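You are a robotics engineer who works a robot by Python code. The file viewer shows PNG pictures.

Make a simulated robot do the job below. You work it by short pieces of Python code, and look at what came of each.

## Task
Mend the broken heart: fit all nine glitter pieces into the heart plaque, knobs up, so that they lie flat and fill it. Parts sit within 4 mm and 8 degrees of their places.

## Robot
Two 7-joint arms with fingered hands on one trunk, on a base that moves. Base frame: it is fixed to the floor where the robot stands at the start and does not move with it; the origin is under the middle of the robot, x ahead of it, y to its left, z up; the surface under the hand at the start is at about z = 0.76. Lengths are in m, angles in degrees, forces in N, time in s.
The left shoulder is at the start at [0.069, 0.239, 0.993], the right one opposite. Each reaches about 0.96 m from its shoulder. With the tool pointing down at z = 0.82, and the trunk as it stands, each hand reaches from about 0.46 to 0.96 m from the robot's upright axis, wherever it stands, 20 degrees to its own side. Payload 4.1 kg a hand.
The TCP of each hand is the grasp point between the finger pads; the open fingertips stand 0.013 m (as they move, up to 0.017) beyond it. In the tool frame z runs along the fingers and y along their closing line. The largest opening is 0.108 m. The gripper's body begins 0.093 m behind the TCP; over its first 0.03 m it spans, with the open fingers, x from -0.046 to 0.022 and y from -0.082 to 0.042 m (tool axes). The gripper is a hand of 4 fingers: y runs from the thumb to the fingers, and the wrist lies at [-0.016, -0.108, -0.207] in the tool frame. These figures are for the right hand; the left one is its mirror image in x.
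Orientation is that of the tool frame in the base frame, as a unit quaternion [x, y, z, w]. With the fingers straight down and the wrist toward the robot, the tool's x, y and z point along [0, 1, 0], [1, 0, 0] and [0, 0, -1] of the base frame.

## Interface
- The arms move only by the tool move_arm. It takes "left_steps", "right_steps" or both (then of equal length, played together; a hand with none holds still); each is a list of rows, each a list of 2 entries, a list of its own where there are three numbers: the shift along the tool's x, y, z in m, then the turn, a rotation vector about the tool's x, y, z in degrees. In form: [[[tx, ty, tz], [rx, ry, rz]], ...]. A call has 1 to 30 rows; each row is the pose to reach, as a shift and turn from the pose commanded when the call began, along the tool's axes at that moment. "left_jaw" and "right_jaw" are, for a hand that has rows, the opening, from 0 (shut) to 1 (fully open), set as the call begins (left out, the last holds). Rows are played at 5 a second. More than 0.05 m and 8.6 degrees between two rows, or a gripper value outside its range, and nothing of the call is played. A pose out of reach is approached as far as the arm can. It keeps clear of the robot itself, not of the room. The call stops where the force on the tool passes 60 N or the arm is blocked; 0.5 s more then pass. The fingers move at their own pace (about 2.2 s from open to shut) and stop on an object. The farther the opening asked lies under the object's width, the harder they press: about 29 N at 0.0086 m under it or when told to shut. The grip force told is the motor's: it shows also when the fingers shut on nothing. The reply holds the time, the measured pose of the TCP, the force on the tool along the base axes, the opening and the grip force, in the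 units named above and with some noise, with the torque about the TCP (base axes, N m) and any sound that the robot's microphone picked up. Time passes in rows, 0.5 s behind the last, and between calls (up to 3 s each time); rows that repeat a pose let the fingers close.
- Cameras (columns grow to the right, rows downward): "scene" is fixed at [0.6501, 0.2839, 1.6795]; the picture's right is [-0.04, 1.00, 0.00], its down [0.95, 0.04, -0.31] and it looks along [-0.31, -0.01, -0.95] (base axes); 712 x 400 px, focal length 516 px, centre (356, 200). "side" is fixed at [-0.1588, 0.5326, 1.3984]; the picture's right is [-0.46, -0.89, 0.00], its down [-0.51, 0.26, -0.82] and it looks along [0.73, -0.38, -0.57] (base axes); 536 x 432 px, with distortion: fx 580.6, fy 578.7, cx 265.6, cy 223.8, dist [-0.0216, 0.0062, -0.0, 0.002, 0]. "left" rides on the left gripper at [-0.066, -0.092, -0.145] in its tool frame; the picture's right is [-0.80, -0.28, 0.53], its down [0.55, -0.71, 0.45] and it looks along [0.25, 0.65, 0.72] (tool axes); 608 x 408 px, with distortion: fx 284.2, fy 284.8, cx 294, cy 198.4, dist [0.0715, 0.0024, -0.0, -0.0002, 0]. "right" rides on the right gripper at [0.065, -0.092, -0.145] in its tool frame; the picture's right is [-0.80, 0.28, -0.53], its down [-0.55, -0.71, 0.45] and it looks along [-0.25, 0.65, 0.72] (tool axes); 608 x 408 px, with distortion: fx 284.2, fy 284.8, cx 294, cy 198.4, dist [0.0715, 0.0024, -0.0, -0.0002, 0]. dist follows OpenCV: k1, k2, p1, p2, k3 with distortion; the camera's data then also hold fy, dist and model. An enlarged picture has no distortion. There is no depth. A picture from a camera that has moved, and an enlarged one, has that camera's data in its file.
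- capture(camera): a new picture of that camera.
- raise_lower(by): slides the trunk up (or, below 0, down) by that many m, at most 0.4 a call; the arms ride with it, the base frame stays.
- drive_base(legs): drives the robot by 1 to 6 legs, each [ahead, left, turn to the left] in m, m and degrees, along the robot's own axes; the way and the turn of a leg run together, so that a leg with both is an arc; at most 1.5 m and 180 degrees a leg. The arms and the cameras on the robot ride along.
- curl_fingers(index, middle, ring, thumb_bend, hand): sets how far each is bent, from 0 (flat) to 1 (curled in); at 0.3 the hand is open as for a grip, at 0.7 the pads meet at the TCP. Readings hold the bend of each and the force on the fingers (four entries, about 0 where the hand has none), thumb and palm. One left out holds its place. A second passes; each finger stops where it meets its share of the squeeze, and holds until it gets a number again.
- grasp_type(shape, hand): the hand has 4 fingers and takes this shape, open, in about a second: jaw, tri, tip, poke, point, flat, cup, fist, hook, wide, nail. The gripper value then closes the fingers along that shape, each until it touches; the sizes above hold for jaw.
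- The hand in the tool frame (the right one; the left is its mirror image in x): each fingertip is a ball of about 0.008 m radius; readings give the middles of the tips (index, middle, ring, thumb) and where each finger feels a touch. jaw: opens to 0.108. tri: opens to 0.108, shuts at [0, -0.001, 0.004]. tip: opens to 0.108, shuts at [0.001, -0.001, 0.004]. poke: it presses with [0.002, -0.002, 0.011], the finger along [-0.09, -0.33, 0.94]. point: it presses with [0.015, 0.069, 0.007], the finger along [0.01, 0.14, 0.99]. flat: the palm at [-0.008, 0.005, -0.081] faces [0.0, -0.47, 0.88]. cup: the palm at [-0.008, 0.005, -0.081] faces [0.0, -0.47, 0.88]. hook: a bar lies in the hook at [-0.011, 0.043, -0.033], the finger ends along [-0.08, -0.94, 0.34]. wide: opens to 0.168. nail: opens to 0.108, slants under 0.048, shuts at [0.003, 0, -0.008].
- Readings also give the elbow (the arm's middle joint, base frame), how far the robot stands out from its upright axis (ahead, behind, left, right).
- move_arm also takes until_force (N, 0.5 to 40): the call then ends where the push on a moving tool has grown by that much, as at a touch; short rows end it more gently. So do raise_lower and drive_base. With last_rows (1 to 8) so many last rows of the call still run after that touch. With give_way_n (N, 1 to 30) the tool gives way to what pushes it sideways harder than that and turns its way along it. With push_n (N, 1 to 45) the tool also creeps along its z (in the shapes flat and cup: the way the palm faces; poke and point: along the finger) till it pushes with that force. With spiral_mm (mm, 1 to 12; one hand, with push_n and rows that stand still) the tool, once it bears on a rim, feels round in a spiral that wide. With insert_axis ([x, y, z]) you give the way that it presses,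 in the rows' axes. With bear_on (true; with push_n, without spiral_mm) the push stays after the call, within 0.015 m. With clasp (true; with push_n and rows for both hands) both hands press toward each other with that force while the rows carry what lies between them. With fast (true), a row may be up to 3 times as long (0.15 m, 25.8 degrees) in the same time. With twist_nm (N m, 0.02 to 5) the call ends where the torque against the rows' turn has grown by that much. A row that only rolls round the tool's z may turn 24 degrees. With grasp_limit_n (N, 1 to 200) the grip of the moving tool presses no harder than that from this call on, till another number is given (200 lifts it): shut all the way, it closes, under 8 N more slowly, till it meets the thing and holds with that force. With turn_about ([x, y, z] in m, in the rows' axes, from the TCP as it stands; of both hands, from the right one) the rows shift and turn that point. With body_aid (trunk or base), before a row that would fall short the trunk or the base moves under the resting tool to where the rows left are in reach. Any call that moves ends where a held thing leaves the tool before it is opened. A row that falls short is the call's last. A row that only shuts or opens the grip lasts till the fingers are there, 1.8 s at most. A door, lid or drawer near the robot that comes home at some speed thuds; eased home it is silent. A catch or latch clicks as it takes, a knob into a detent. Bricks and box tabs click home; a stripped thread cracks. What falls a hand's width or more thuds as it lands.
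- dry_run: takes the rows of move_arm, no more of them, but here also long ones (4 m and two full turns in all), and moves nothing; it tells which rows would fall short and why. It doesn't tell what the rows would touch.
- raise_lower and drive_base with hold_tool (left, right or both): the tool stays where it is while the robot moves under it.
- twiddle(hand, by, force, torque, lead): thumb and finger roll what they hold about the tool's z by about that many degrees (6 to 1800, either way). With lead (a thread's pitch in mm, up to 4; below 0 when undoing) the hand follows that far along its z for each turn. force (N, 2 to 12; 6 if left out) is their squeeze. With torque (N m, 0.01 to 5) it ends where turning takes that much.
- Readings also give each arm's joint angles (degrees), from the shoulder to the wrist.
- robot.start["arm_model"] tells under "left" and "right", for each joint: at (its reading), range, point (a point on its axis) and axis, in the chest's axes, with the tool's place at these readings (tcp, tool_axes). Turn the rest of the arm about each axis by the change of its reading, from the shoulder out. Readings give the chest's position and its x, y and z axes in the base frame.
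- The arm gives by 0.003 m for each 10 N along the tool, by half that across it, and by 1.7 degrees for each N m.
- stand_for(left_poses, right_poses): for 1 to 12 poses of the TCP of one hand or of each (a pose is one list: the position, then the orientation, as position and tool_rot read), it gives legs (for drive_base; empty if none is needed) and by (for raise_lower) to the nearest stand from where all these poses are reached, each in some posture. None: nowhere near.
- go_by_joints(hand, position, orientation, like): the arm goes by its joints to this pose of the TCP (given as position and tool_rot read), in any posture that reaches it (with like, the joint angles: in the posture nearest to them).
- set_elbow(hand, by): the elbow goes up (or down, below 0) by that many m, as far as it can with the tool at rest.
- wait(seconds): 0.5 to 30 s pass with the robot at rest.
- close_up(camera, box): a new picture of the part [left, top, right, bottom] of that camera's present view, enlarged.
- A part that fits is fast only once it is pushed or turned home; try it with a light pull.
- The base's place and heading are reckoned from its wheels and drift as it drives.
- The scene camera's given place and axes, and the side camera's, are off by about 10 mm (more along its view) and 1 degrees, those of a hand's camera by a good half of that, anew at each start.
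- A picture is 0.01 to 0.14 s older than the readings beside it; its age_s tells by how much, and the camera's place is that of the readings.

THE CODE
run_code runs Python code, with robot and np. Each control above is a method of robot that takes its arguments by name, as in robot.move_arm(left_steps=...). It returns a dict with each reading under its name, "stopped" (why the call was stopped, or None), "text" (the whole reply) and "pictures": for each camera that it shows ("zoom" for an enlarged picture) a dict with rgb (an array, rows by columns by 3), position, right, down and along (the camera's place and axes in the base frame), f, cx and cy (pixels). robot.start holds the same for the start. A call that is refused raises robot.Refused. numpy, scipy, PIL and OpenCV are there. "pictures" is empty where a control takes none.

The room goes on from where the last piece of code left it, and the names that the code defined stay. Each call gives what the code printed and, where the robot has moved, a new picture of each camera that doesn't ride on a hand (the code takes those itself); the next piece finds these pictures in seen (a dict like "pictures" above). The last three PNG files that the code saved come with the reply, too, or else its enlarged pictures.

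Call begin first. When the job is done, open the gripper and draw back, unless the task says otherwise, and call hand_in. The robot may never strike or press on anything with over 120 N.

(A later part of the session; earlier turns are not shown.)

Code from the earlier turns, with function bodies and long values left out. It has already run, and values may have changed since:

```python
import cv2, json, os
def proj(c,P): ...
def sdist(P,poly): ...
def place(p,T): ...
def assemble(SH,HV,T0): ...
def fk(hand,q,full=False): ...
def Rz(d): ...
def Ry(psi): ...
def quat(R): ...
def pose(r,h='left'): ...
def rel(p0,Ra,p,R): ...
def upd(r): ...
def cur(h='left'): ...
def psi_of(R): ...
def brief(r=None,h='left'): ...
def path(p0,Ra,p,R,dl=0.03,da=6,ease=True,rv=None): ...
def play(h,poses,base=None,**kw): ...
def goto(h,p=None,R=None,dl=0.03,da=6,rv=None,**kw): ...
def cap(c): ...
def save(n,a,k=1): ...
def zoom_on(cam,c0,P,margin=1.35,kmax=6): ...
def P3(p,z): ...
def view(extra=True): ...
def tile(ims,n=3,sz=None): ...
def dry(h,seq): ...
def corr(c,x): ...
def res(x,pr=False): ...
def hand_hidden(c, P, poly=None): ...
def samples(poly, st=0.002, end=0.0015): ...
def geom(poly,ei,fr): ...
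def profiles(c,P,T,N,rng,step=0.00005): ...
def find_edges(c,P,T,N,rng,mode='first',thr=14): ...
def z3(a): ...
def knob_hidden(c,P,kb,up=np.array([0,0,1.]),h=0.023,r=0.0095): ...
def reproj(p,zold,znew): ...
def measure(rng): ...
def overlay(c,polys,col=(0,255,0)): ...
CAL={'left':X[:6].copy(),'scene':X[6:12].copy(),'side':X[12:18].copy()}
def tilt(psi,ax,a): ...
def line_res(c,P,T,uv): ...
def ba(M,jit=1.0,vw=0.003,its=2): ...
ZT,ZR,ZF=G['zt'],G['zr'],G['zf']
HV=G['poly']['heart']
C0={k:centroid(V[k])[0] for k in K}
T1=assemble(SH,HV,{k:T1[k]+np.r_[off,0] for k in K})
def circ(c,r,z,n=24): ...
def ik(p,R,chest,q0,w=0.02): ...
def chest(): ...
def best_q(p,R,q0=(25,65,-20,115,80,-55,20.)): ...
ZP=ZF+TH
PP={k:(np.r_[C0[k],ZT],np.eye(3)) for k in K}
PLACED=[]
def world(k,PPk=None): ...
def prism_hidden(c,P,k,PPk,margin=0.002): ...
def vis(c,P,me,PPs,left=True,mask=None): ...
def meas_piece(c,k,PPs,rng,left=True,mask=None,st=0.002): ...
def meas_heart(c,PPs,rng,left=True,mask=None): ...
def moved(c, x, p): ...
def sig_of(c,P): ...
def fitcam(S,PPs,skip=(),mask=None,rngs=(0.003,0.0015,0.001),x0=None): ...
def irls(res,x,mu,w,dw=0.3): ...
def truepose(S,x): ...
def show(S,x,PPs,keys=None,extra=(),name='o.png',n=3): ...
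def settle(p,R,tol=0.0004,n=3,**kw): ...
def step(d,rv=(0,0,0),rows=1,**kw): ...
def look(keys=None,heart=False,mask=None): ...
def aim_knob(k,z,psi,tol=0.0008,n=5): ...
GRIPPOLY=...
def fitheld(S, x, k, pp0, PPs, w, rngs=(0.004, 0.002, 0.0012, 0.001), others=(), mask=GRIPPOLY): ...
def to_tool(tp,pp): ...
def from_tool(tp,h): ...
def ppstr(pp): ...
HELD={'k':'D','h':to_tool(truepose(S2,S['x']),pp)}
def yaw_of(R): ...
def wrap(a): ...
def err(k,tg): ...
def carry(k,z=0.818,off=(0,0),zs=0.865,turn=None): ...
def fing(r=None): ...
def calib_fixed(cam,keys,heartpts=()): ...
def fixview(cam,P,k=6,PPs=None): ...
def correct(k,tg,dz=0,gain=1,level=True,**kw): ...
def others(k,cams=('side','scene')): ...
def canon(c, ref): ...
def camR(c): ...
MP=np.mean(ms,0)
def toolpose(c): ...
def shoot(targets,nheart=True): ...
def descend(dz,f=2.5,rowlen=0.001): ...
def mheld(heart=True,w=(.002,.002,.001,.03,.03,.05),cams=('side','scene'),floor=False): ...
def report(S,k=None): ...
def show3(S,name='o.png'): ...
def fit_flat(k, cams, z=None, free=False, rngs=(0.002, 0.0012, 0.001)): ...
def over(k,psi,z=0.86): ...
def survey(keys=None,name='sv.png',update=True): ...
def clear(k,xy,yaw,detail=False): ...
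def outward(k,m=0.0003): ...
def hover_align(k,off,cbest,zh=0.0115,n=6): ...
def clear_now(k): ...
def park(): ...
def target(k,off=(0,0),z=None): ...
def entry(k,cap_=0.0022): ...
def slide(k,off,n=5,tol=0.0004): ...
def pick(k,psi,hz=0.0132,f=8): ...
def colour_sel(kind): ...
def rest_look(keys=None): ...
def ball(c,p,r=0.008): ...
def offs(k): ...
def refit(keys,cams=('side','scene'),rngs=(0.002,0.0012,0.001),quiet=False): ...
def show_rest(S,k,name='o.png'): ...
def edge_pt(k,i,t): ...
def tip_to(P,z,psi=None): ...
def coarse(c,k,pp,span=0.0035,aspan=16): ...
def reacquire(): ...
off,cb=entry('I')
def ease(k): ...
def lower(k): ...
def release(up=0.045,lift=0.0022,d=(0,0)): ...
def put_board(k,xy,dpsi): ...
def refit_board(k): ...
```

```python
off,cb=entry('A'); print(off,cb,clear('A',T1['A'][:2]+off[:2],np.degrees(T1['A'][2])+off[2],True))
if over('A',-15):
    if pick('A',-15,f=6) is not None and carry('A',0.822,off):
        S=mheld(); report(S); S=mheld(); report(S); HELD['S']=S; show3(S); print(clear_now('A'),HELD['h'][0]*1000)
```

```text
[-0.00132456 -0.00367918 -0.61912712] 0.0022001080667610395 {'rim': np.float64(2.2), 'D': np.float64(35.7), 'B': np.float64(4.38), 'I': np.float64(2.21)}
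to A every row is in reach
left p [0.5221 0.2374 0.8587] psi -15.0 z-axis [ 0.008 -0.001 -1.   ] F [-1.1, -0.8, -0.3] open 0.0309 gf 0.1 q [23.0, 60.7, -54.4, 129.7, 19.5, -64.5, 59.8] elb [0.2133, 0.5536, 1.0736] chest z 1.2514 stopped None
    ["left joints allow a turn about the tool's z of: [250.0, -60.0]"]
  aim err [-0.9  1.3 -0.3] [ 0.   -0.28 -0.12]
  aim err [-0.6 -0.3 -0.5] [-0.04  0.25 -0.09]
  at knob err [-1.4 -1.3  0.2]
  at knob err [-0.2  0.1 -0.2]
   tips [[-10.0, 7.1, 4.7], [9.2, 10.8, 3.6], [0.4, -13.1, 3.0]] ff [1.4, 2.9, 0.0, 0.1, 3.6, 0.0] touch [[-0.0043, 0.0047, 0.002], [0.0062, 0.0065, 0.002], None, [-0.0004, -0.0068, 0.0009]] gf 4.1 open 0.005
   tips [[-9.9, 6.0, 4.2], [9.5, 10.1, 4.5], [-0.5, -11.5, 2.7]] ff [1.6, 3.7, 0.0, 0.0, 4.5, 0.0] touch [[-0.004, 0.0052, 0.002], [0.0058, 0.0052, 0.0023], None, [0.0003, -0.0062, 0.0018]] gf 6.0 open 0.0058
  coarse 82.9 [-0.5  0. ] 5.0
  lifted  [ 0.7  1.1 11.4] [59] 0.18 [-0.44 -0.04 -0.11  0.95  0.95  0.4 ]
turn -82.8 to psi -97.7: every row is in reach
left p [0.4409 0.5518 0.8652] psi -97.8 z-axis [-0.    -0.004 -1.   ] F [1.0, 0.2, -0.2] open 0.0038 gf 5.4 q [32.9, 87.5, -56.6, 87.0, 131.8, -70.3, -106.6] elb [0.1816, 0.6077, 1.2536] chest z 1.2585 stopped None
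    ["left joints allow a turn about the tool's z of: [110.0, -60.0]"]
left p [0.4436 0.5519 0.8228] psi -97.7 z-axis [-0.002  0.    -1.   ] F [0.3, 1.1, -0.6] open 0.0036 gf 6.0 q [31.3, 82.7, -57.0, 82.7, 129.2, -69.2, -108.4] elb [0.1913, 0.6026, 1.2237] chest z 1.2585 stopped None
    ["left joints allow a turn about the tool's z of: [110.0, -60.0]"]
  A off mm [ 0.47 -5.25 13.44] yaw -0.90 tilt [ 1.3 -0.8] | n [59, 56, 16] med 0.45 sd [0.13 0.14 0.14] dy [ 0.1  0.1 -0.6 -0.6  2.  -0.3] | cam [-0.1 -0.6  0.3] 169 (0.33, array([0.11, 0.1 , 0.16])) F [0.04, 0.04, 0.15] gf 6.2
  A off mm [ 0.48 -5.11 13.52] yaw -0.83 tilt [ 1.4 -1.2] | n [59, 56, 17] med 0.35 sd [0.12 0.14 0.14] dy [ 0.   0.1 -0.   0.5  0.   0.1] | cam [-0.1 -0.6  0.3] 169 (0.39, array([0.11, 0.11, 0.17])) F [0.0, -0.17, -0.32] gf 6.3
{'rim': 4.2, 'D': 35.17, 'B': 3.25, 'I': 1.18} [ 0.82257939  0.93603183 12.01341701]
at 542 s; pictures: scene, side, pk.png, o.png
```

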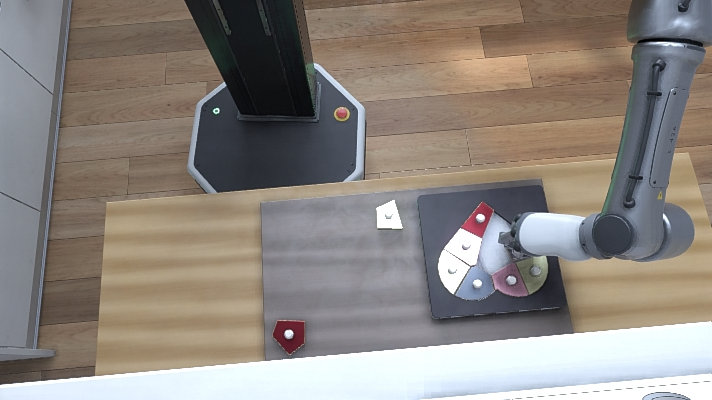

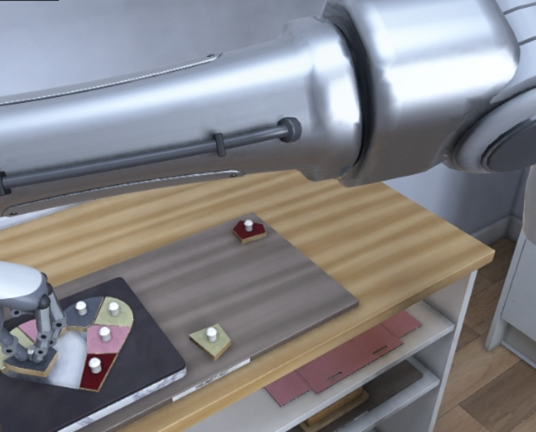

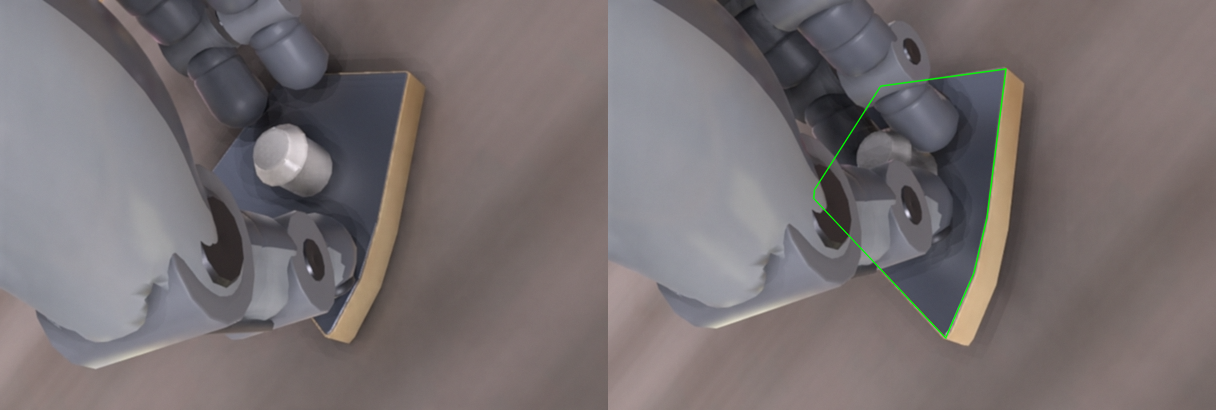

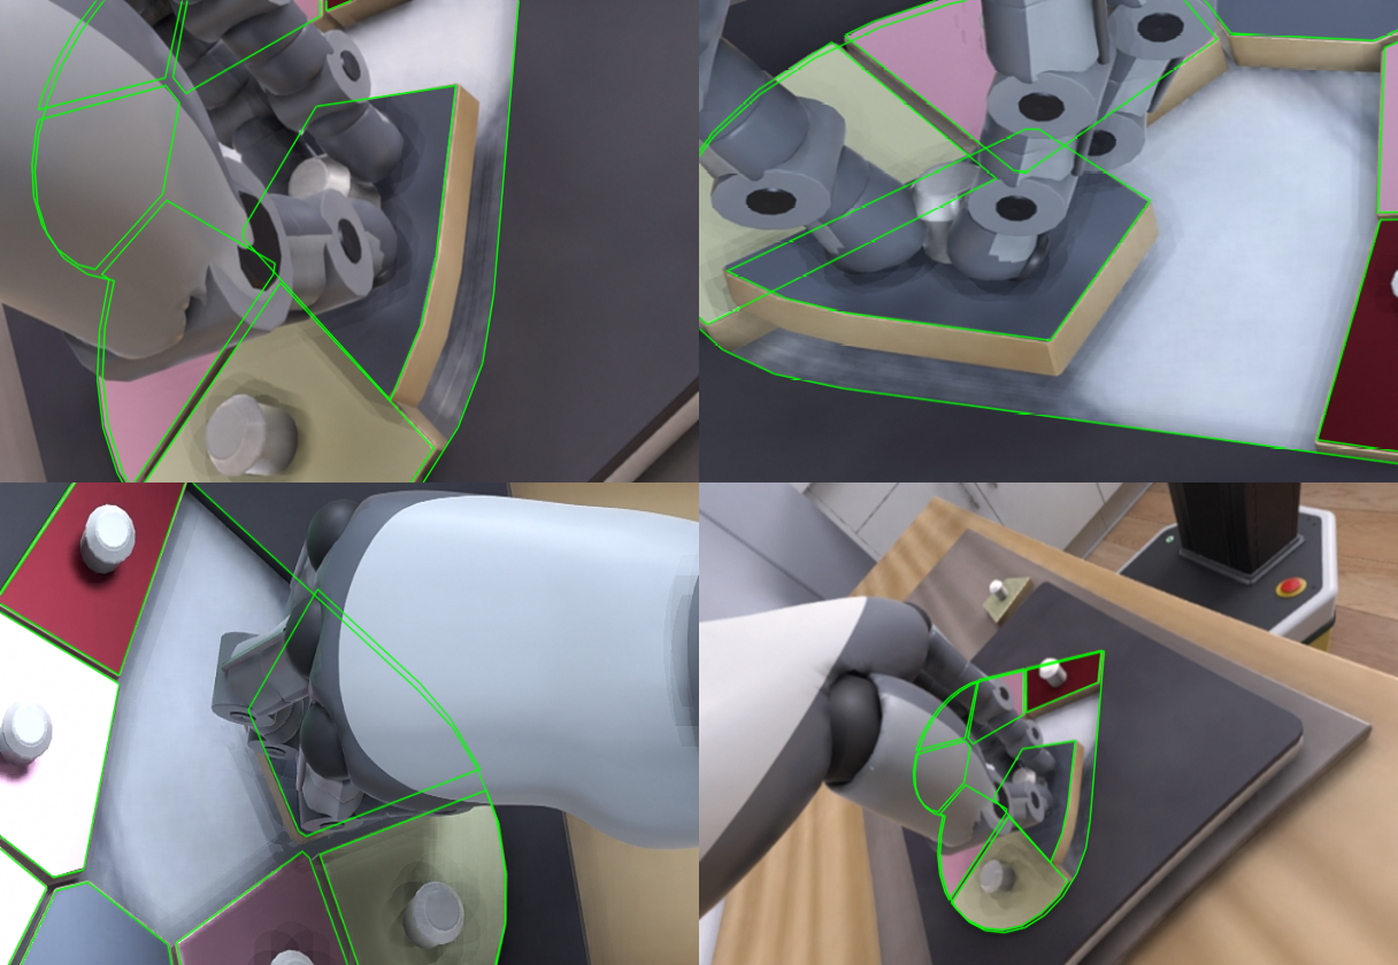

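```python
if hover_align('A',off,cb) and lower('A'):
    ease('A'); print(slide('A',np.array([0.00025,0.0006,0.3])))
show3(HELD['S']); fing()
```

```text
A off mm [-0.97 -3.87 12.05] yaw 1.08 tilt [-1.9  0.7] | n [58, 57, 28] med 0.53 sd [0.13 0.15 0.13] dy [ 0.6 -0.1  0.4 -0.7 -2.1  1.9] | cam [ 0.2 -0.6  0.2] 161 (0.34, array([0.11, 0.11, 0.16])) F [0.22, 0.09, -0.43] gf 6.0
     clear {'rim': 2.61, 'D': 35.98, 'B': 3.33, 'I': 1.08}
  A off mm [ 0.   -3.5  12.55] yaw -1.44 tilt [ 0.  -0.8] | n [58, 56, 21] med 0.27 sd [0.12 0.15 0.14] dy [-0.2  0.  -0.1  0.7  0.6 -0.7] | cam [ 0.3 -0.1 -0.6] 159 (0.33, array([0.11, 0.11, 0.17])) F [-0.18, 0.29, -0.33] gf 6.2
     clear {'rim': 2.77, 'D': 36.38, 'B': 2.66, 'I': 1.16}
  A off mm [-1.72 -3.74 11.22] yaw -0.67 tilt [-0.2 -0.9] | n [58, 56, 19] med 0.51 sd [0.13 0.15 0.14] dy [ 0.1  0.1  0.1  0.2 -0.3 -0.2] | cam [-0.2 -1.1 -0.3] 154 (0.28, array([0.12, 0.11, 0.17])) F [0.1, 0.32, -0.06] gf 6.6
     clear {'rim': 1.87, 'D': 35.62, 'B': 4.71, 'I': 2.57}
  descend: stopped in row 14 (left  F [-0.5, 0.4, 1.0]
  A off mm [-2.35 -3.79  0.19] yaw -0.51 tilt [-0.5 -0.6] | n [58, 63, 16] med 0.52 sd [0.13 0.13 0.17] dy [-0.4  0.3  0.6 -0.3 -0.4  0.2] | cam [-1.3 -0.7  0.4] 139 (0.31, array([0.12, 0.12, 0.16])) F [0.05, -0.02, 0.75] gf 6.1
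     clear {'rim': 1.45, 'D': 35.31, 'B': 5.25, 'I': 3.11}
  A off mm [-2.51 -3.06  0.29] yaw -1.03 tilt [-0.3 -0.8] | n [59, 63, 10] med 0.57 sd [0.13 0.14 0.17] dy [-0.1 -0.  -0.4  0.2  0.3 -0.5] | cam [-0.8  1.  -0.9] 137 (0.31, array([0.12, 0.12, 0.16])) F [0.54, 0.34, 0.24] gf 3.5
  A off mm [ 0.06 -0.08 -0.17] yaw -0.74 tilt [-0.1 -0.3] | n [59, 63, 9] med 0.75 sd [0.14 0.15 0.17] dy [ 0.3 -0.2 -0.2 -0.4 -0.  -1. ] | cam [-0.2 -0.9 -0.3] 143 (0.39, array([0.12, 0.12, 0.17])) F [0.02, -0.38, 0.77] gf 2.7
     clear {'rim': 0.81, 'B': 1.88, 'I': 1.92} None
  A off mm [ 0.16  0.99 -0.  ] yaw -0.02 tilt [-0.3 -0.6] | n [59, 63, 8] med 0.62 sd [0.14 0.14 0.18] dy [-0.1  0.1  0.2  0.1 -0.4 -0.4] | cam [-0.9 -0.3 -0.3] 144 (0.4, array([0.12, 0.12, 0.16])) F [-0.04, -0.19, 0.98] gf 3.1
     clear {'rim': -0.48, 'B': 1.13, 'I': 2.4} None
  A off mm [ 0.18  0.97 -0.03] yaw -0.01 tilt [-0.4 -0.5] | n [59, 63, 9] med 0.68 sd [0.14 0.14 0.18] dy [ 0.  -0.1 -0.1 -0.1 -0.1  0. ] | cam [-0.9 -0.3 -0.3] 144 (0.42, array([0.12, 0.12, 0.17])) F [0.38, -0.57, 0.93] gf 3.2
     clear {'rim': -0.44, 'B': 1.12, 'I': 2.36} None
True
   tips [[-9.7, 5.4, 4.8], [8.8, 9.9, 4.1], [0.2, -12.8, 3.6]] ff [1.5, 2.5, 0.1, 0.0, 4.7, 0.0] touch [[-0.0052, 0.0042, 0.0024], [0.0054, 0.0066, 0.0041], None, [-0.0016, -0.0103, 0.0065]] gf 3.2 open 0.0029
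at 556 s; pictures: scene, side, o.png
```

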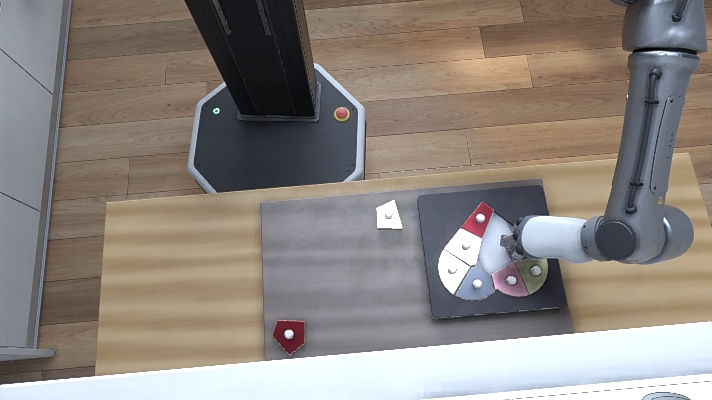

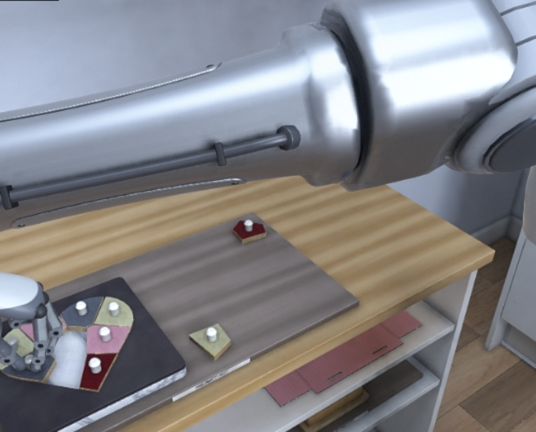

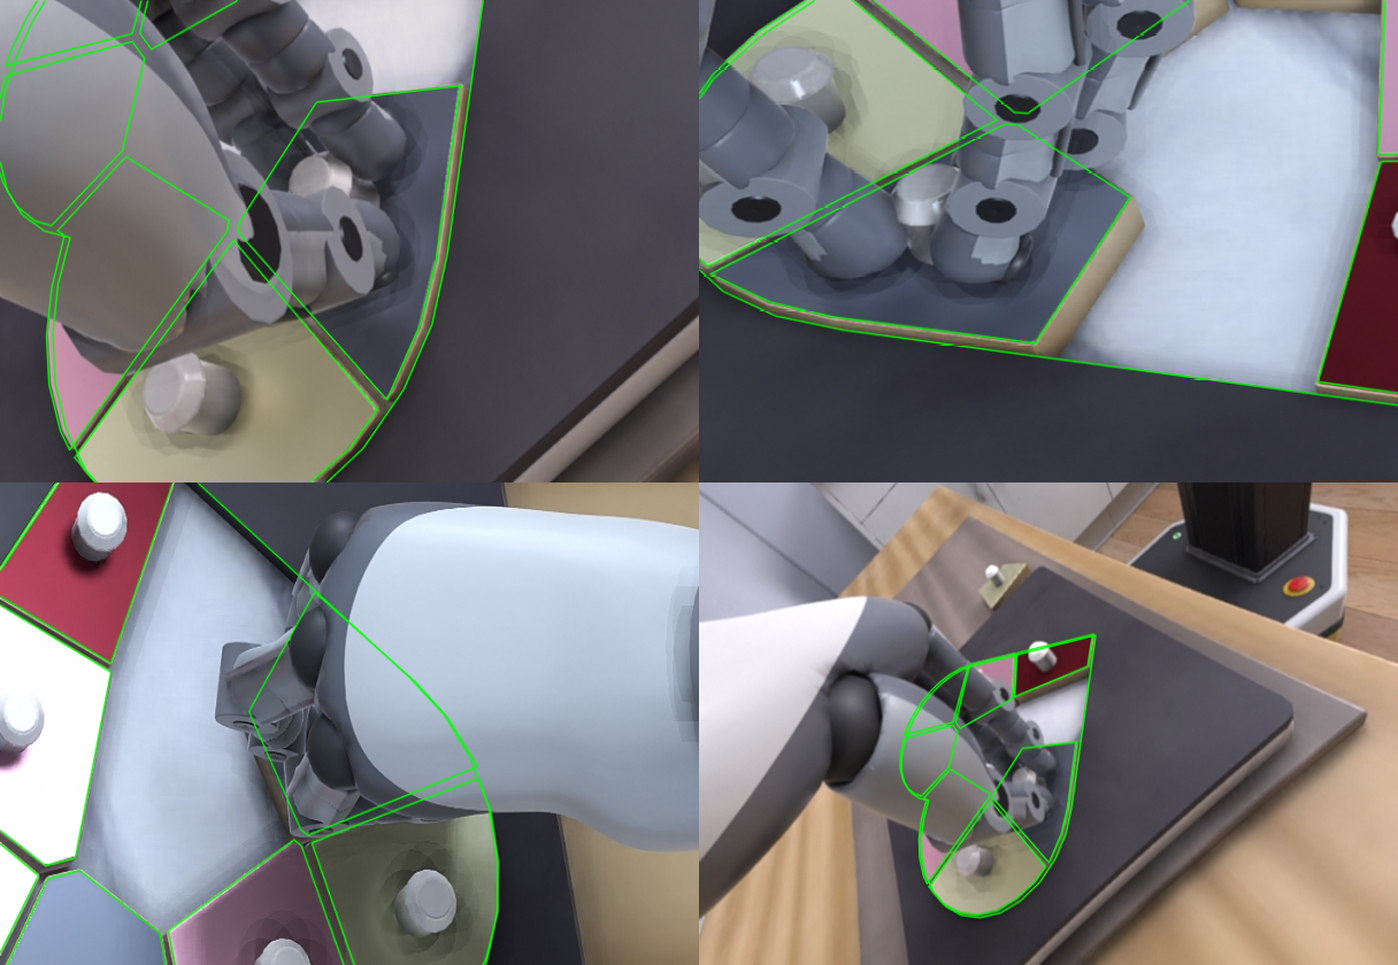

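```python
release(lift=0.0024,d=(0.0001,-0.0002)); refit(['A']); park(); survey()
off,cb=entry('C'); print(off,cb,clear('C',T1['C'][:2]+off[:2],np.degrees(T1['C'][2])+off[2],True))
print(best_q(np.r_[C0['C'],0.797],Ry(-186),(43,56,-58,120,100,-95,-110.)))
```

```text
A off mm [ 0.28 -0.12  2.06] yaw 0.06 tilt [-0.3 -0.1] | n [59, 64, 9] med 0.63 sd [0.14 0.13 0.17] dy [ 0.1 -0.1 -0.1 -0.4  0.1  0. ] | cam [-0.5 -0.4 -1. ] 131 (0.39, array([0.13, 0.12, 0.17])) F [-0.15, -0.02, -0.39] gf 3.3
     clear {'rim': 0.65, 'B': 1.4, 'I': 1.65}
   tips [[-8.6, 18.2, 4.6], [9.9, 18.0, 5.3], [1.4, -19.0, 3.7]] ff [0.0, 0.0, 0.0, 0.1, 0.0, 0.1] touch None gf 0.2 open 0.0184
    A (array([ 0.55, -0.48]), -1.3) [83, 47, 86] 0.77
  survey D off mm [-0.34 -0.15] yaw -0.83 moved [0.01 0.02] [112] 0.2 
  survey H off mm [-0.99 -0.5 ] yaw -1.07 moved [-0.14 -0.09] [122] 0.52 
  survey F off mm [-1.18 -1.26] yaw -3.27 moved [-0. -0.] [108] 0.74 
  survey E off mm [ 0.12 -1.07] yaw -2.29 moved [-0.06 -0.08] [86] 0.41 
  survey B off mm [0.22 0.21] yaw -0.89 moved [-0.13 -0.02] [108] 0.38 
  survey I off mm [ 0.44 -0.38] yaw -0.52 moved [-0.02  0.01] [105] 0.55 
  survey A off mm [ 0.33 -0.1 ] yaw -1.26 moved [-0.22  0.38] [109] 0.82 
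[ 0.00082347 -0.00042917 -0.35653487] 0.0013707876295916415 {'rim': np.float64(1.37), 'D': np.float64(1.39), 'H': np.float64(1.37), 'A': np.float64(1.37)}
(array([  50.20109063,   62.60842026,  -80.82882745,  115.69611615,
         95.36810195,  -87.93940379, -124.83590769]), np.float64(5.660609712337557e-05), np.float64(27.06059621177404))
at 568 s; pictures: scene, side, sv.png
```

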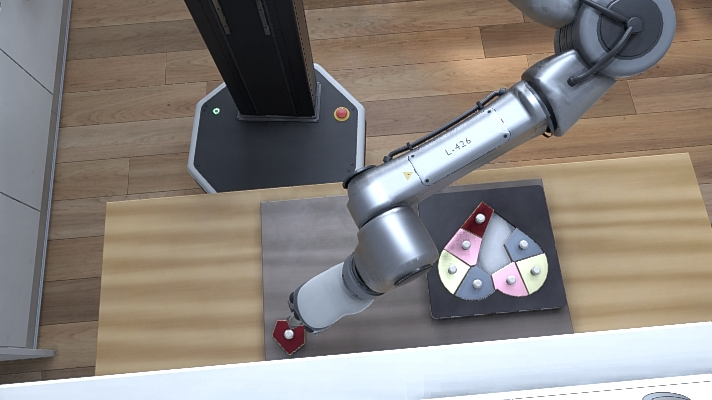

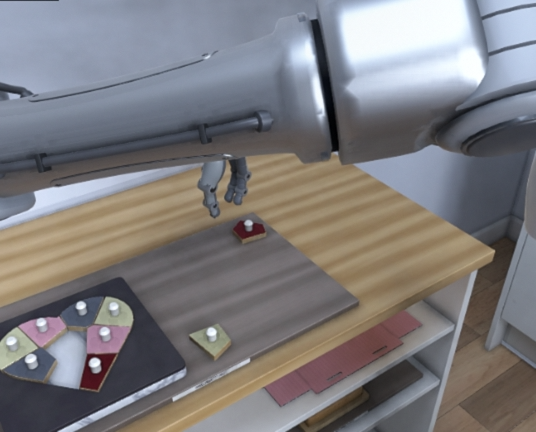

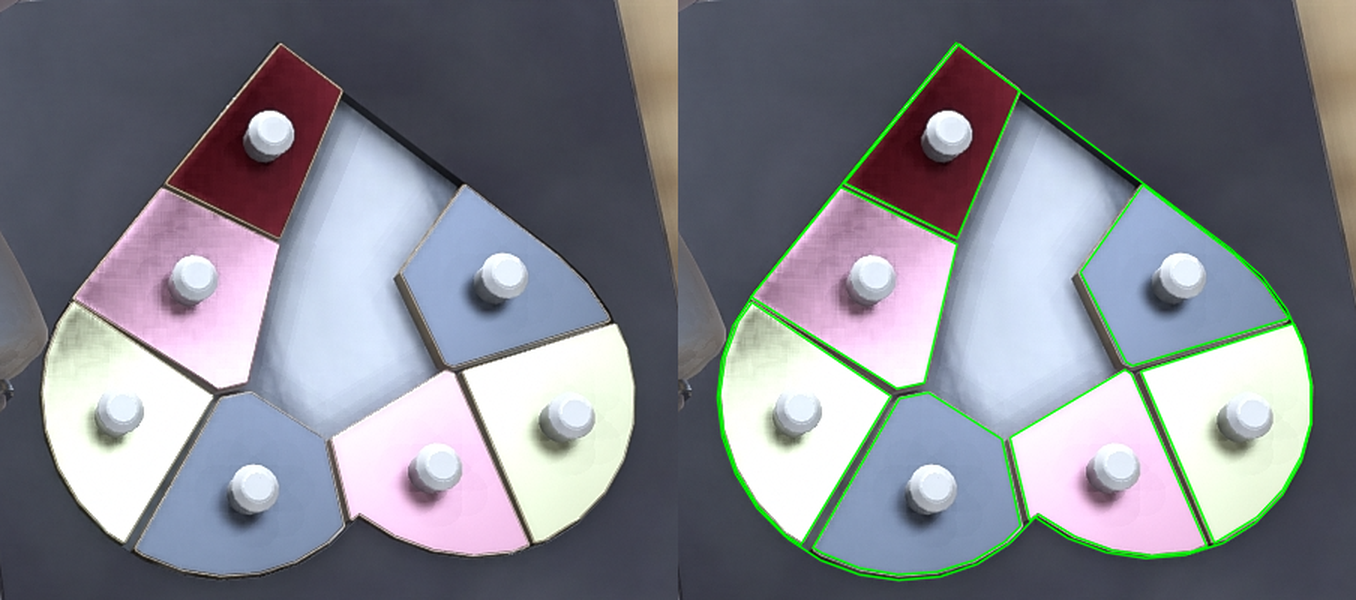

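```python
if over('C',-186):
    if pick('C',-186,f=6) is not None and carry('C',0.823,off):
        S=mheld(); report(S); S=mheld(); report(S); HELD['S']=S; show3(S); print(clear_now('C'),HELD['h'][0]*1000)
```

```text
to C every row is in reach
left p [0.3948 0.3209 0.8597] psi 174.0 z-axis [-0.    -0.006 -1.   ] F [0.1, 0.5, -0.2] open 0.032 gf 0.1 q [52.9, 67.6, -75.5, 122.7, 101.1, -92.4, -121.7] elb [0.3066, 0.5456, 1.2066] chest z 1.2625 stopped None
    ["left joints allow a turn about the tool's z of: [100.0, -110.0]"]
  aim err [1.3 2.8 0.8] [-0.33  0.23  0.41]
  aim err [-0.4  0.1  0.3] [-0.27 -0.32 -0.07]
  at knob err [ 0.1  0.  -0.6]
   tips [[-9.2, 6.3, 4.5], [9.7, 8.7, 5.8], [-0.6, -12.8, 3.0]] ff [2.3, 4.3, 0.0, 0.0, 5.7, 0.1] touch [[-0.0052, 0.0043, 0.0034], [0.006, 0.0045, 0.0032], None, [-0.0002, -0.008, 0.0023]] gf 5.1 open 0.0047
   tips [[-9.2, 6.3, 4.5], [9.7, 8.7, 5.8], [0.5, -12.6, 3.5]] ff [2.1, 4.2, 0.0, 0.0, 6.0, 0.0] touch [[-0.0055, 0.0049, 0.0031], [0.0061, 0.0051, 0.0032], None, [0.0, -0.0073, 0.0033]] gf 5.6 open 0.0034
  coarse 68.5 [1.  1.5] 2.0
  lifted  [ 0.2  1.2 11.4] [46] 0.79 [-0.11 -0.8  -0.08  1.47  0.39  1.5 ]
turn 136.5 to psi -49.3: every row is in reach
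left p [0.4172 0.5165 0.866 ] psi -49.3 z-axis [-0.005  0.009 -1.   ] F [-0.3, 1.0, -0.2] open 0.0039 gf 5.6 q [28.4, 100.6, -67.3, 111.4, 132.5, -22.1, -66.6] elb [0.1262, 0.6164, 1.3315] chest z 1.2701 stopped None
    ["left joints allow a turn about the tool's z of: [170.0, -10.0]"]
left p [0.4163 0.5144 0.8236] psi -49.1 z-axis [ 0.004  0.001 -1.   ] F [-0.3, -0.7, -0.5] open 0.003 gf 5.3 q [25.0, 95.5, -66.5, 107.4, 133.2, -20.5, -70.6] elb [0.1355, 0.6181, 1.2944] chest z 1.2701 stopped None
    ["left joints allow a turn about the tool's z of: [170.0, -10.0]"]
  C off mm [ 1.41 -2.86 16.61] yaw -0.68 tilt [ 3.9 -1.1] | n [43, 59, 17] med 0.77 sd [0.27 0.14 0.37] dy [-0.8  0.2  1.4  2.   3.2 -0.4] | cam [ 1.2 -1.2 -0.2] 146 (0.49, array([0.1 , 0.1 , 0.17])) F [0.23, -0.32, -0.14] gf 6.2
  C off mm [ 0.32 -2.86 17.51] yaw -0.49 tilt [ 5.2 -2.2] | n [42, 61, 15] med 0.92 sd [0.26 0.14 0.3 ] dy [-1.1 -0.   0.8  1.1  1.4  0.2] | cam [ 1.3 -1.2 -0.1] 144 (0.53, array([0.1 , 0.1 , 0.17])) F [0.2, 0.28, 0.0] gf 6.3
{'rim': 1.56, 'D': -0.99, 'H': -0.22, 'A': 3.88} [-1.17188888 -0.22147976  9.15851517]
at 598 s; pictures: scene, side, pk.png, o.png
```

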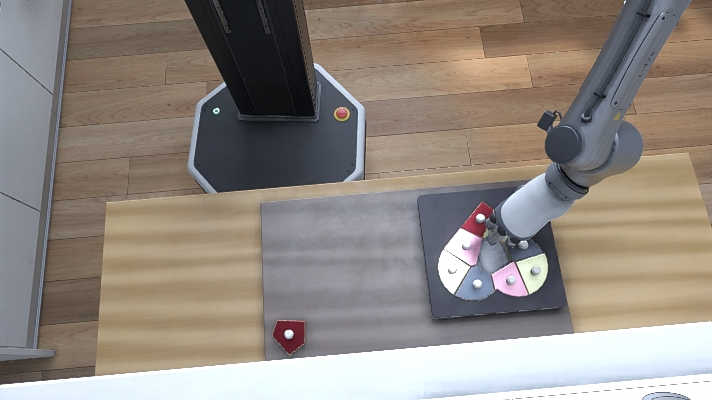

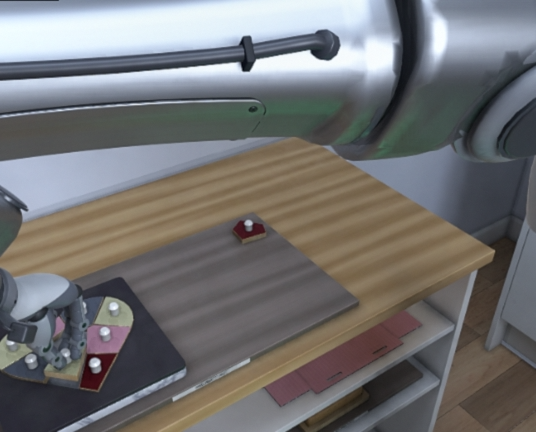

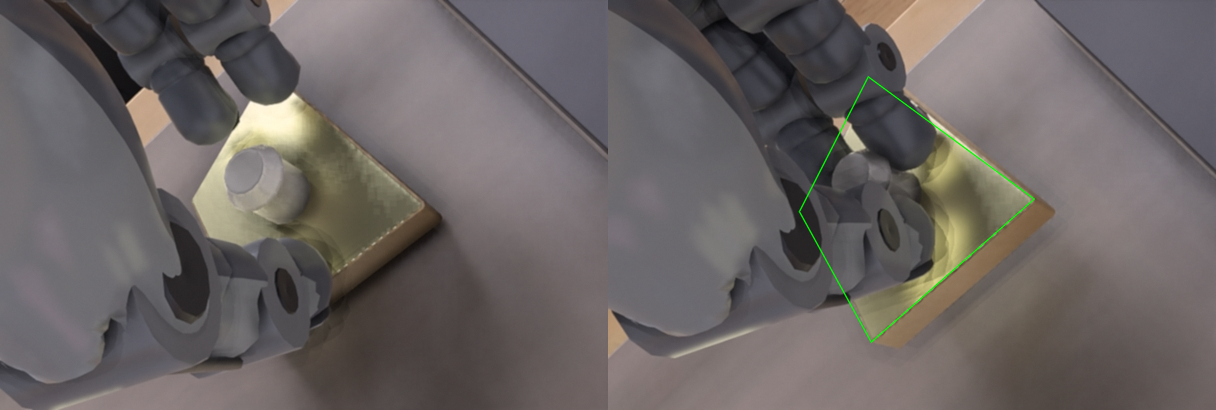

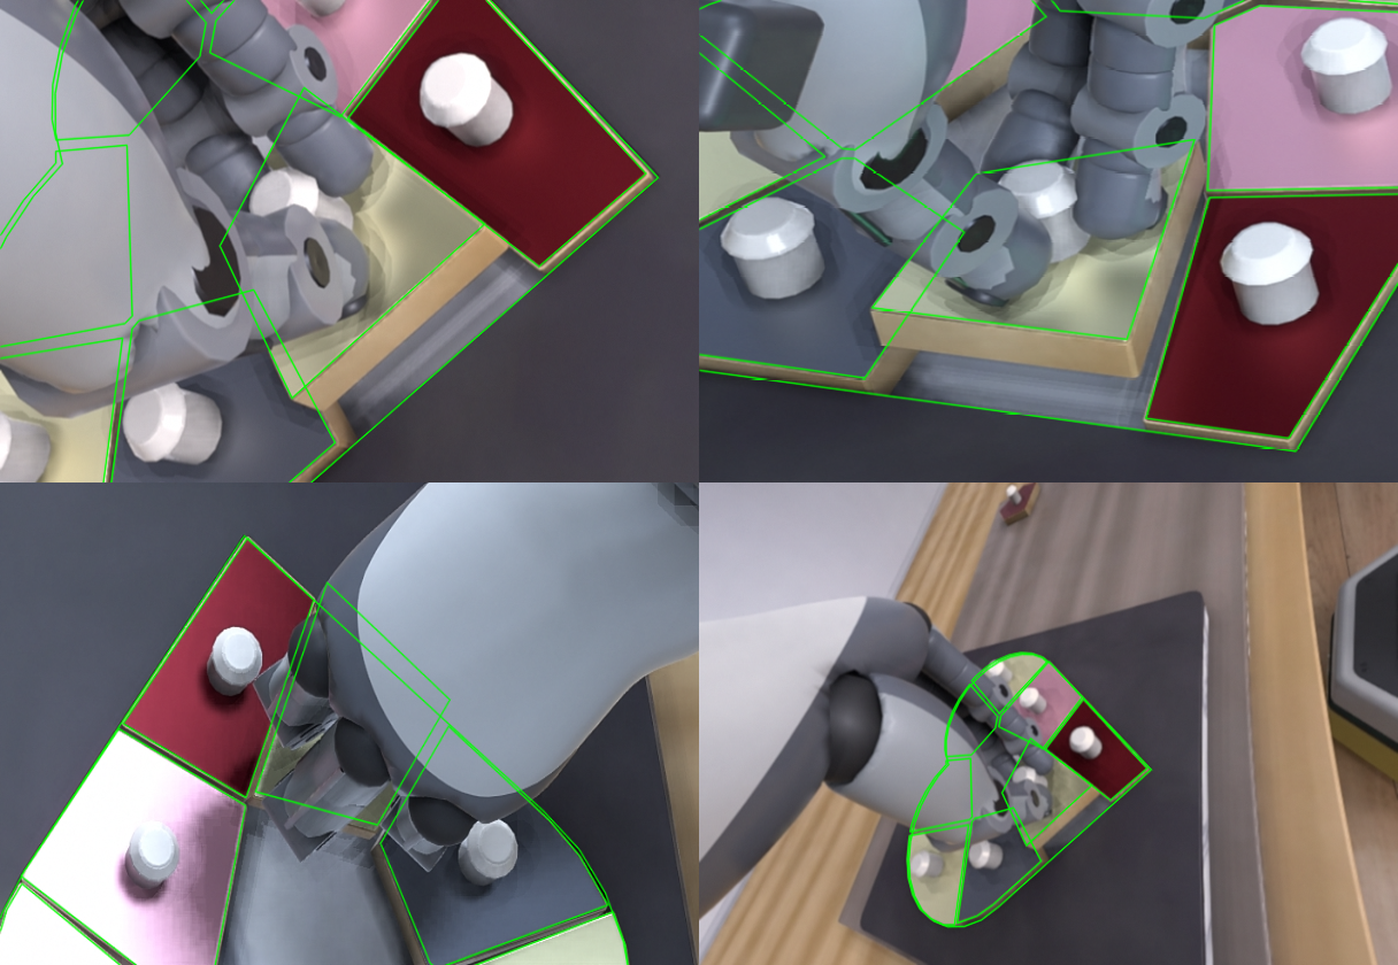

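```python
def mheld(heart=True,w=(.002,.002,.001,.03,.03,.05),cams=('side','scene'),floor=False):
    k=HELD['k']; S=shoot(PP,heart)
    x,n,st=fitcam(S,PP,skip=(k,),mask=GRIPPOLY); S['x']=x; S['true']=truepose(S,x); g=from_tool(S['true'],HELD['h'])
    if HELD.get('anchor'):
        # slide along the hand camera's line of sight to the known in-hand height
        h=HELD['h'][0]; d=h-MP; h=h+d*(HELD['anchor']-h[2])/d[2]; g=from_tool(S['true'],(h,HELD['h'][1])); w=(.002,.002,.0002,.02,.02,.05)
    PP[k]=g
    if floor: g=(np.r_[g[0][:2],ZP],Rz(yaw_of(g[1]))); w=(.002,.002,.0002,.004,.004,.05)
    S['O']=others(k,cams)
    pp,info=fitheld(S,x,k,g,{j:PP[j] for j in PLACED},w,(0.002,0.0012,0.001,0.001),others=S['O'])
    PP[k]=pp; HELD['h']=to_tool(S['true'],pp); S['info']=info; S['n']=n; S['st']=st
    return S
old=PP['C']; HELD['anchor']=0.0113
for i in range(3): S=mheld(); report(S); print(HELD['h'][0]*1000)
HELD['S']=S
def big(c,P,half=0.035,px=800):
    uv=proj(c,P); dd=(P-c['position'])@c['along']; r=half*c['f']/dd; s=px/(2*r); d=dict(c)
    M=np.array([[s,0,-(uv[0]-r)*s+(s-1)*0.5],[0,s,-(uv[1]-r)*s+(s-1)*0.5]]); d['rgb']=cv2.warpAffine(c['rgb'],M,(px,px),flags=cv2.INTER_CUBIC)
    d['f']=c['f']*s; d['fy']=c.get('fy',c['f'])*s; d['cx']=(c['cx']-(uv[0]-r))*s; d['cy']=(c['cy']-(uv[1]-r))*s; return d
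ims=[]
for c in S['O']:
    b=big(c,PP['C'][0]+[0.004,0,0]); b2=dict(b); b2['rgb']=overlay(b,[world('C',old)],(255,0,0)); im=overlay(b2,[world('C')])
    P,T,uv=meas_piece(c,'C',PP,0.001,False,st=0.0015); g=c['sel'](c,P@PP['C'][1].T+PP['C'][0],PP['C']); s=b['f']/c['f']
    for q in uv[g]: cv2.circle(im,(int((q[0]-c['cx'])*s+b['cx']),int((q[1]-c['cy'])*s+b['cy'])),2,(0,0,255),-1)
    ims.append(im)
save('o.png',np.hstack(ims))
```

```text
C off mm [ 1.49 -2.7  15.61] yaw -0.64 tilt [ 6.4 -3. ] | n [42, 63, 18] med 0.65 sd [0.18 0.12 0.16] dy [-0.4  0.6  0.3  0.8  1.2 -0.1] | cam [ 1.2 -1.2 -0.1] 144 (0.5, array([0.1 , 0.11, 0.17])) F [0.12, 0.31, -0.04] gf 5.6
[-0.167363    0.43213654 11.03874497]
  C off mm [ 1.29 -2.54 15.5 ] yaw -0.62 tilt [ 6.7 -3.3] | n [43, 63, 18] med 0.6 sd [0.17 0.11 0.16] dy [-0.4  0.2  0.2  0.4  0.4  0. ] | cam [ 1.2 -1.2 -0.2] 144 (0.49, array([0.1 , 0.11, 0.17])) F [-0.19, -0.14, 0.23] gf 5.8
[-0.20025703  0.18235705 11.11600152]
  C off mm [ 1.25 -2.42 15.6 ] yaw -0.27 tilt [ 7.3 -3.9] | n [42, 63, 17] med 0.62 sd [0.18 0.12 0.16] dy [-0.2  0.2  0.3  0.6  0.5  0.3] | cam [ 1.3 -1.2 -0.2] 144 (0.52, array([0.1 , 0.11, 0.17])) F [0.06, -0.4, -0.23] gf 6.0
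[-0.1738712   0.04313347 11.0384592 ]
at 599 s; pictures: scene, side, o.png
```

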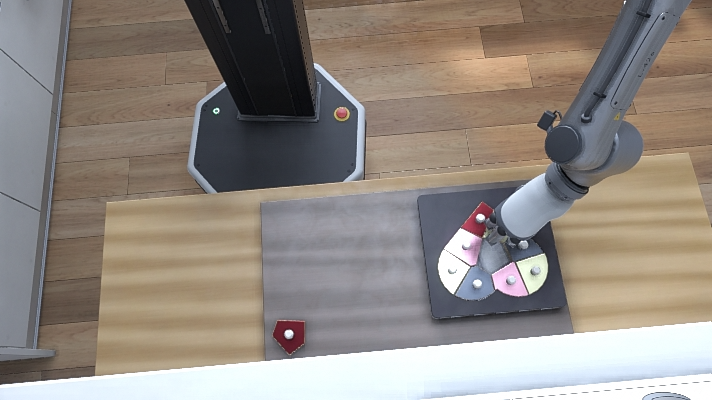

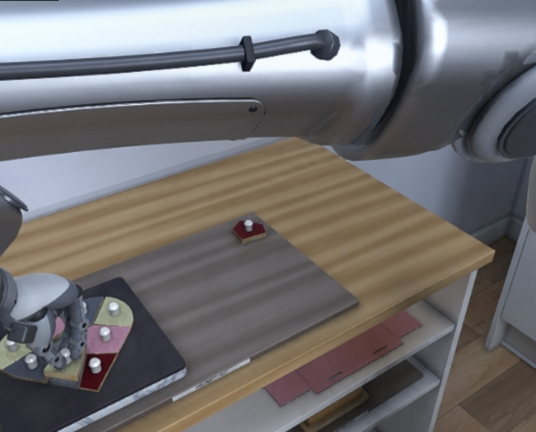

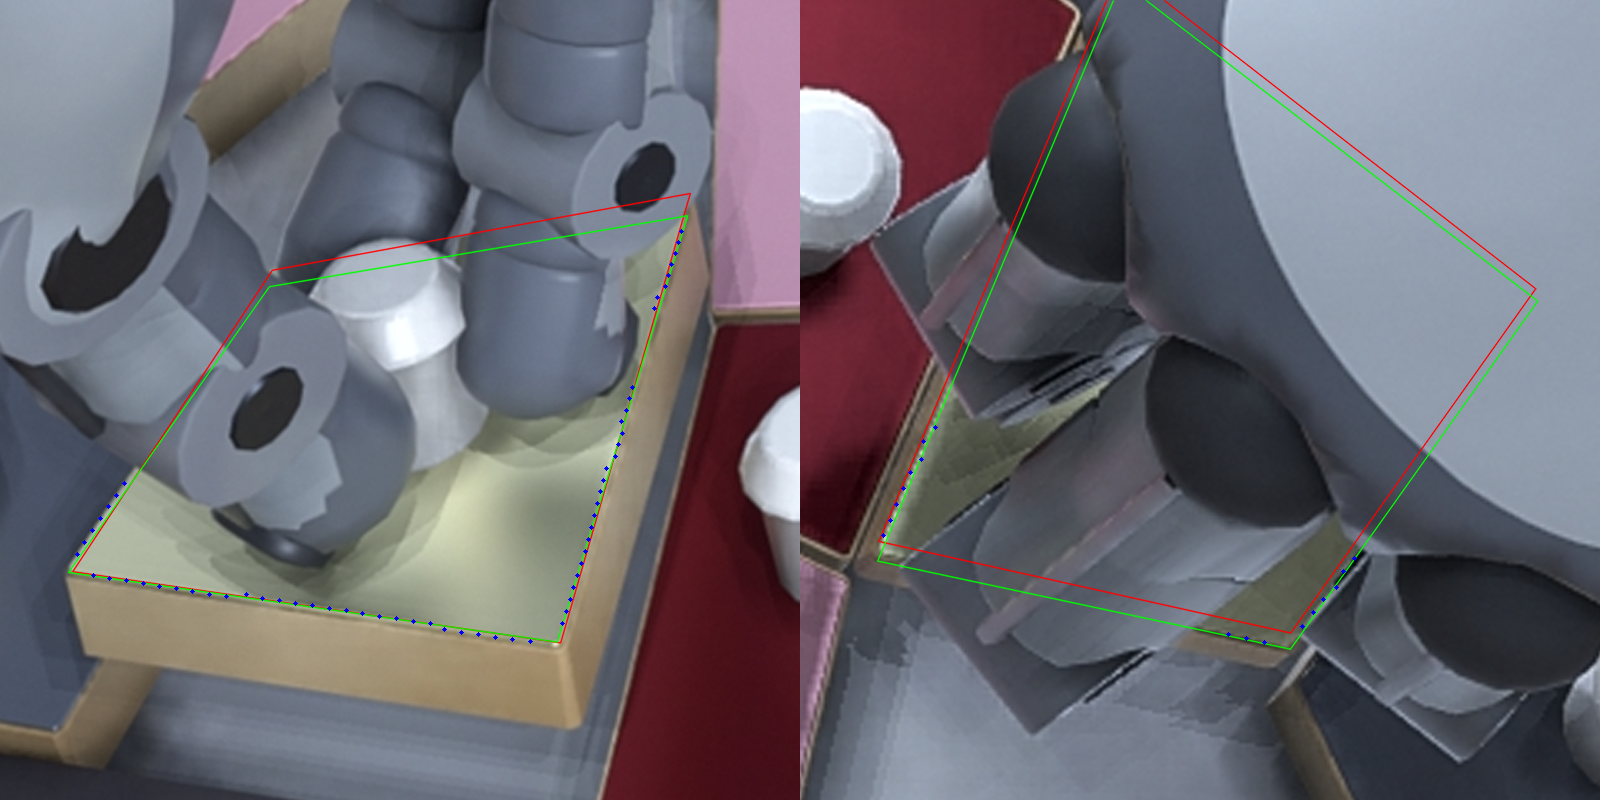

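```python
brief(h='right')
EYE=(np.array([0.47,0.20,0.87]),Ry(50))
t=dry('right',[((0.50,0.02,0.95),Ry(25)),EYE]); print(t)
if 'every row' in t:
    goto('right',(0.50,0.02,0.95),Ry(25)); brief(h='right'); goto('right',*EYE); brief(h='right'); brief()
    CAL['right']=np.zeros(6); c=cap('right'); z=zoom_on('right',c,P3(HV,ZR),1.1)
    save('o.png',tile([overlay(c,[world(j) for j in PLACED+['C']]),overlay(z,[world(j) for j in PLACED+['C']])],2),1.4)
```

```text
right p [ 0.5177 -0.1715  1.1125] psi -0.0 z-axis [-0.001 -0.001 -1.   ] F [1.2, -0.6, 0.0] open 0.1077 gf 0.0 q [82.2, 69.9, -66.1, 127.7, -114.6, 81.6, -101.7] elb [0.3478, -0.5146, 1.3565] chest z 1.2701 stopped None
every row is in reach
right p [0.4997 0.0198 0.9501] psi 24.9 z-axis [ 0.003  0.001 -1.   ] F [-0.4, 0.2, 0.5] open 0.1077 gf 0.1 q [74.3, 38.4, -77.4, 117.6, -137.3, 73.6, -104.3] elb [0.4482, -0.3645, 1.229] chest z 1.2701 stopped None
    ["right joints allow a turn about the tool's z of: [310.0, -40.0]"]
right p [0.4701 0.1997 0.8712] psi 50.0 z-axis [-0.006  0.002 -1.   ] F [-0.3, -0.8, -0.3] open 0.1077 gf 0.1 q [74.8, 13.9, -83.9, 92.6, -136.5, 55.8, -124.0] elb [0.4608, -0.21, 1.1774] chest z 1.2686 stopped None
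    ["right joints allow a turn about the tool's z of: [130.0, -30.0]"]
left p [0.4176 0.516  0.824 ] psi -49.1 z-axis [ 0.004  0.001 -1.   ] F [0.0, 0.2, 0.1] open 0.0044 gf 6.3 q [25.2, 95.9, -66.7, 107.8, 132.9, -20.3, -70.1] elb [0.1367, 0.6189, 1.2957] chest z 1.2686 stopped None
    ["right joints allow a turn about the tool's z of: [130.0, -30.0]"]
at 604 s; pictures: scene, side, o.png
```

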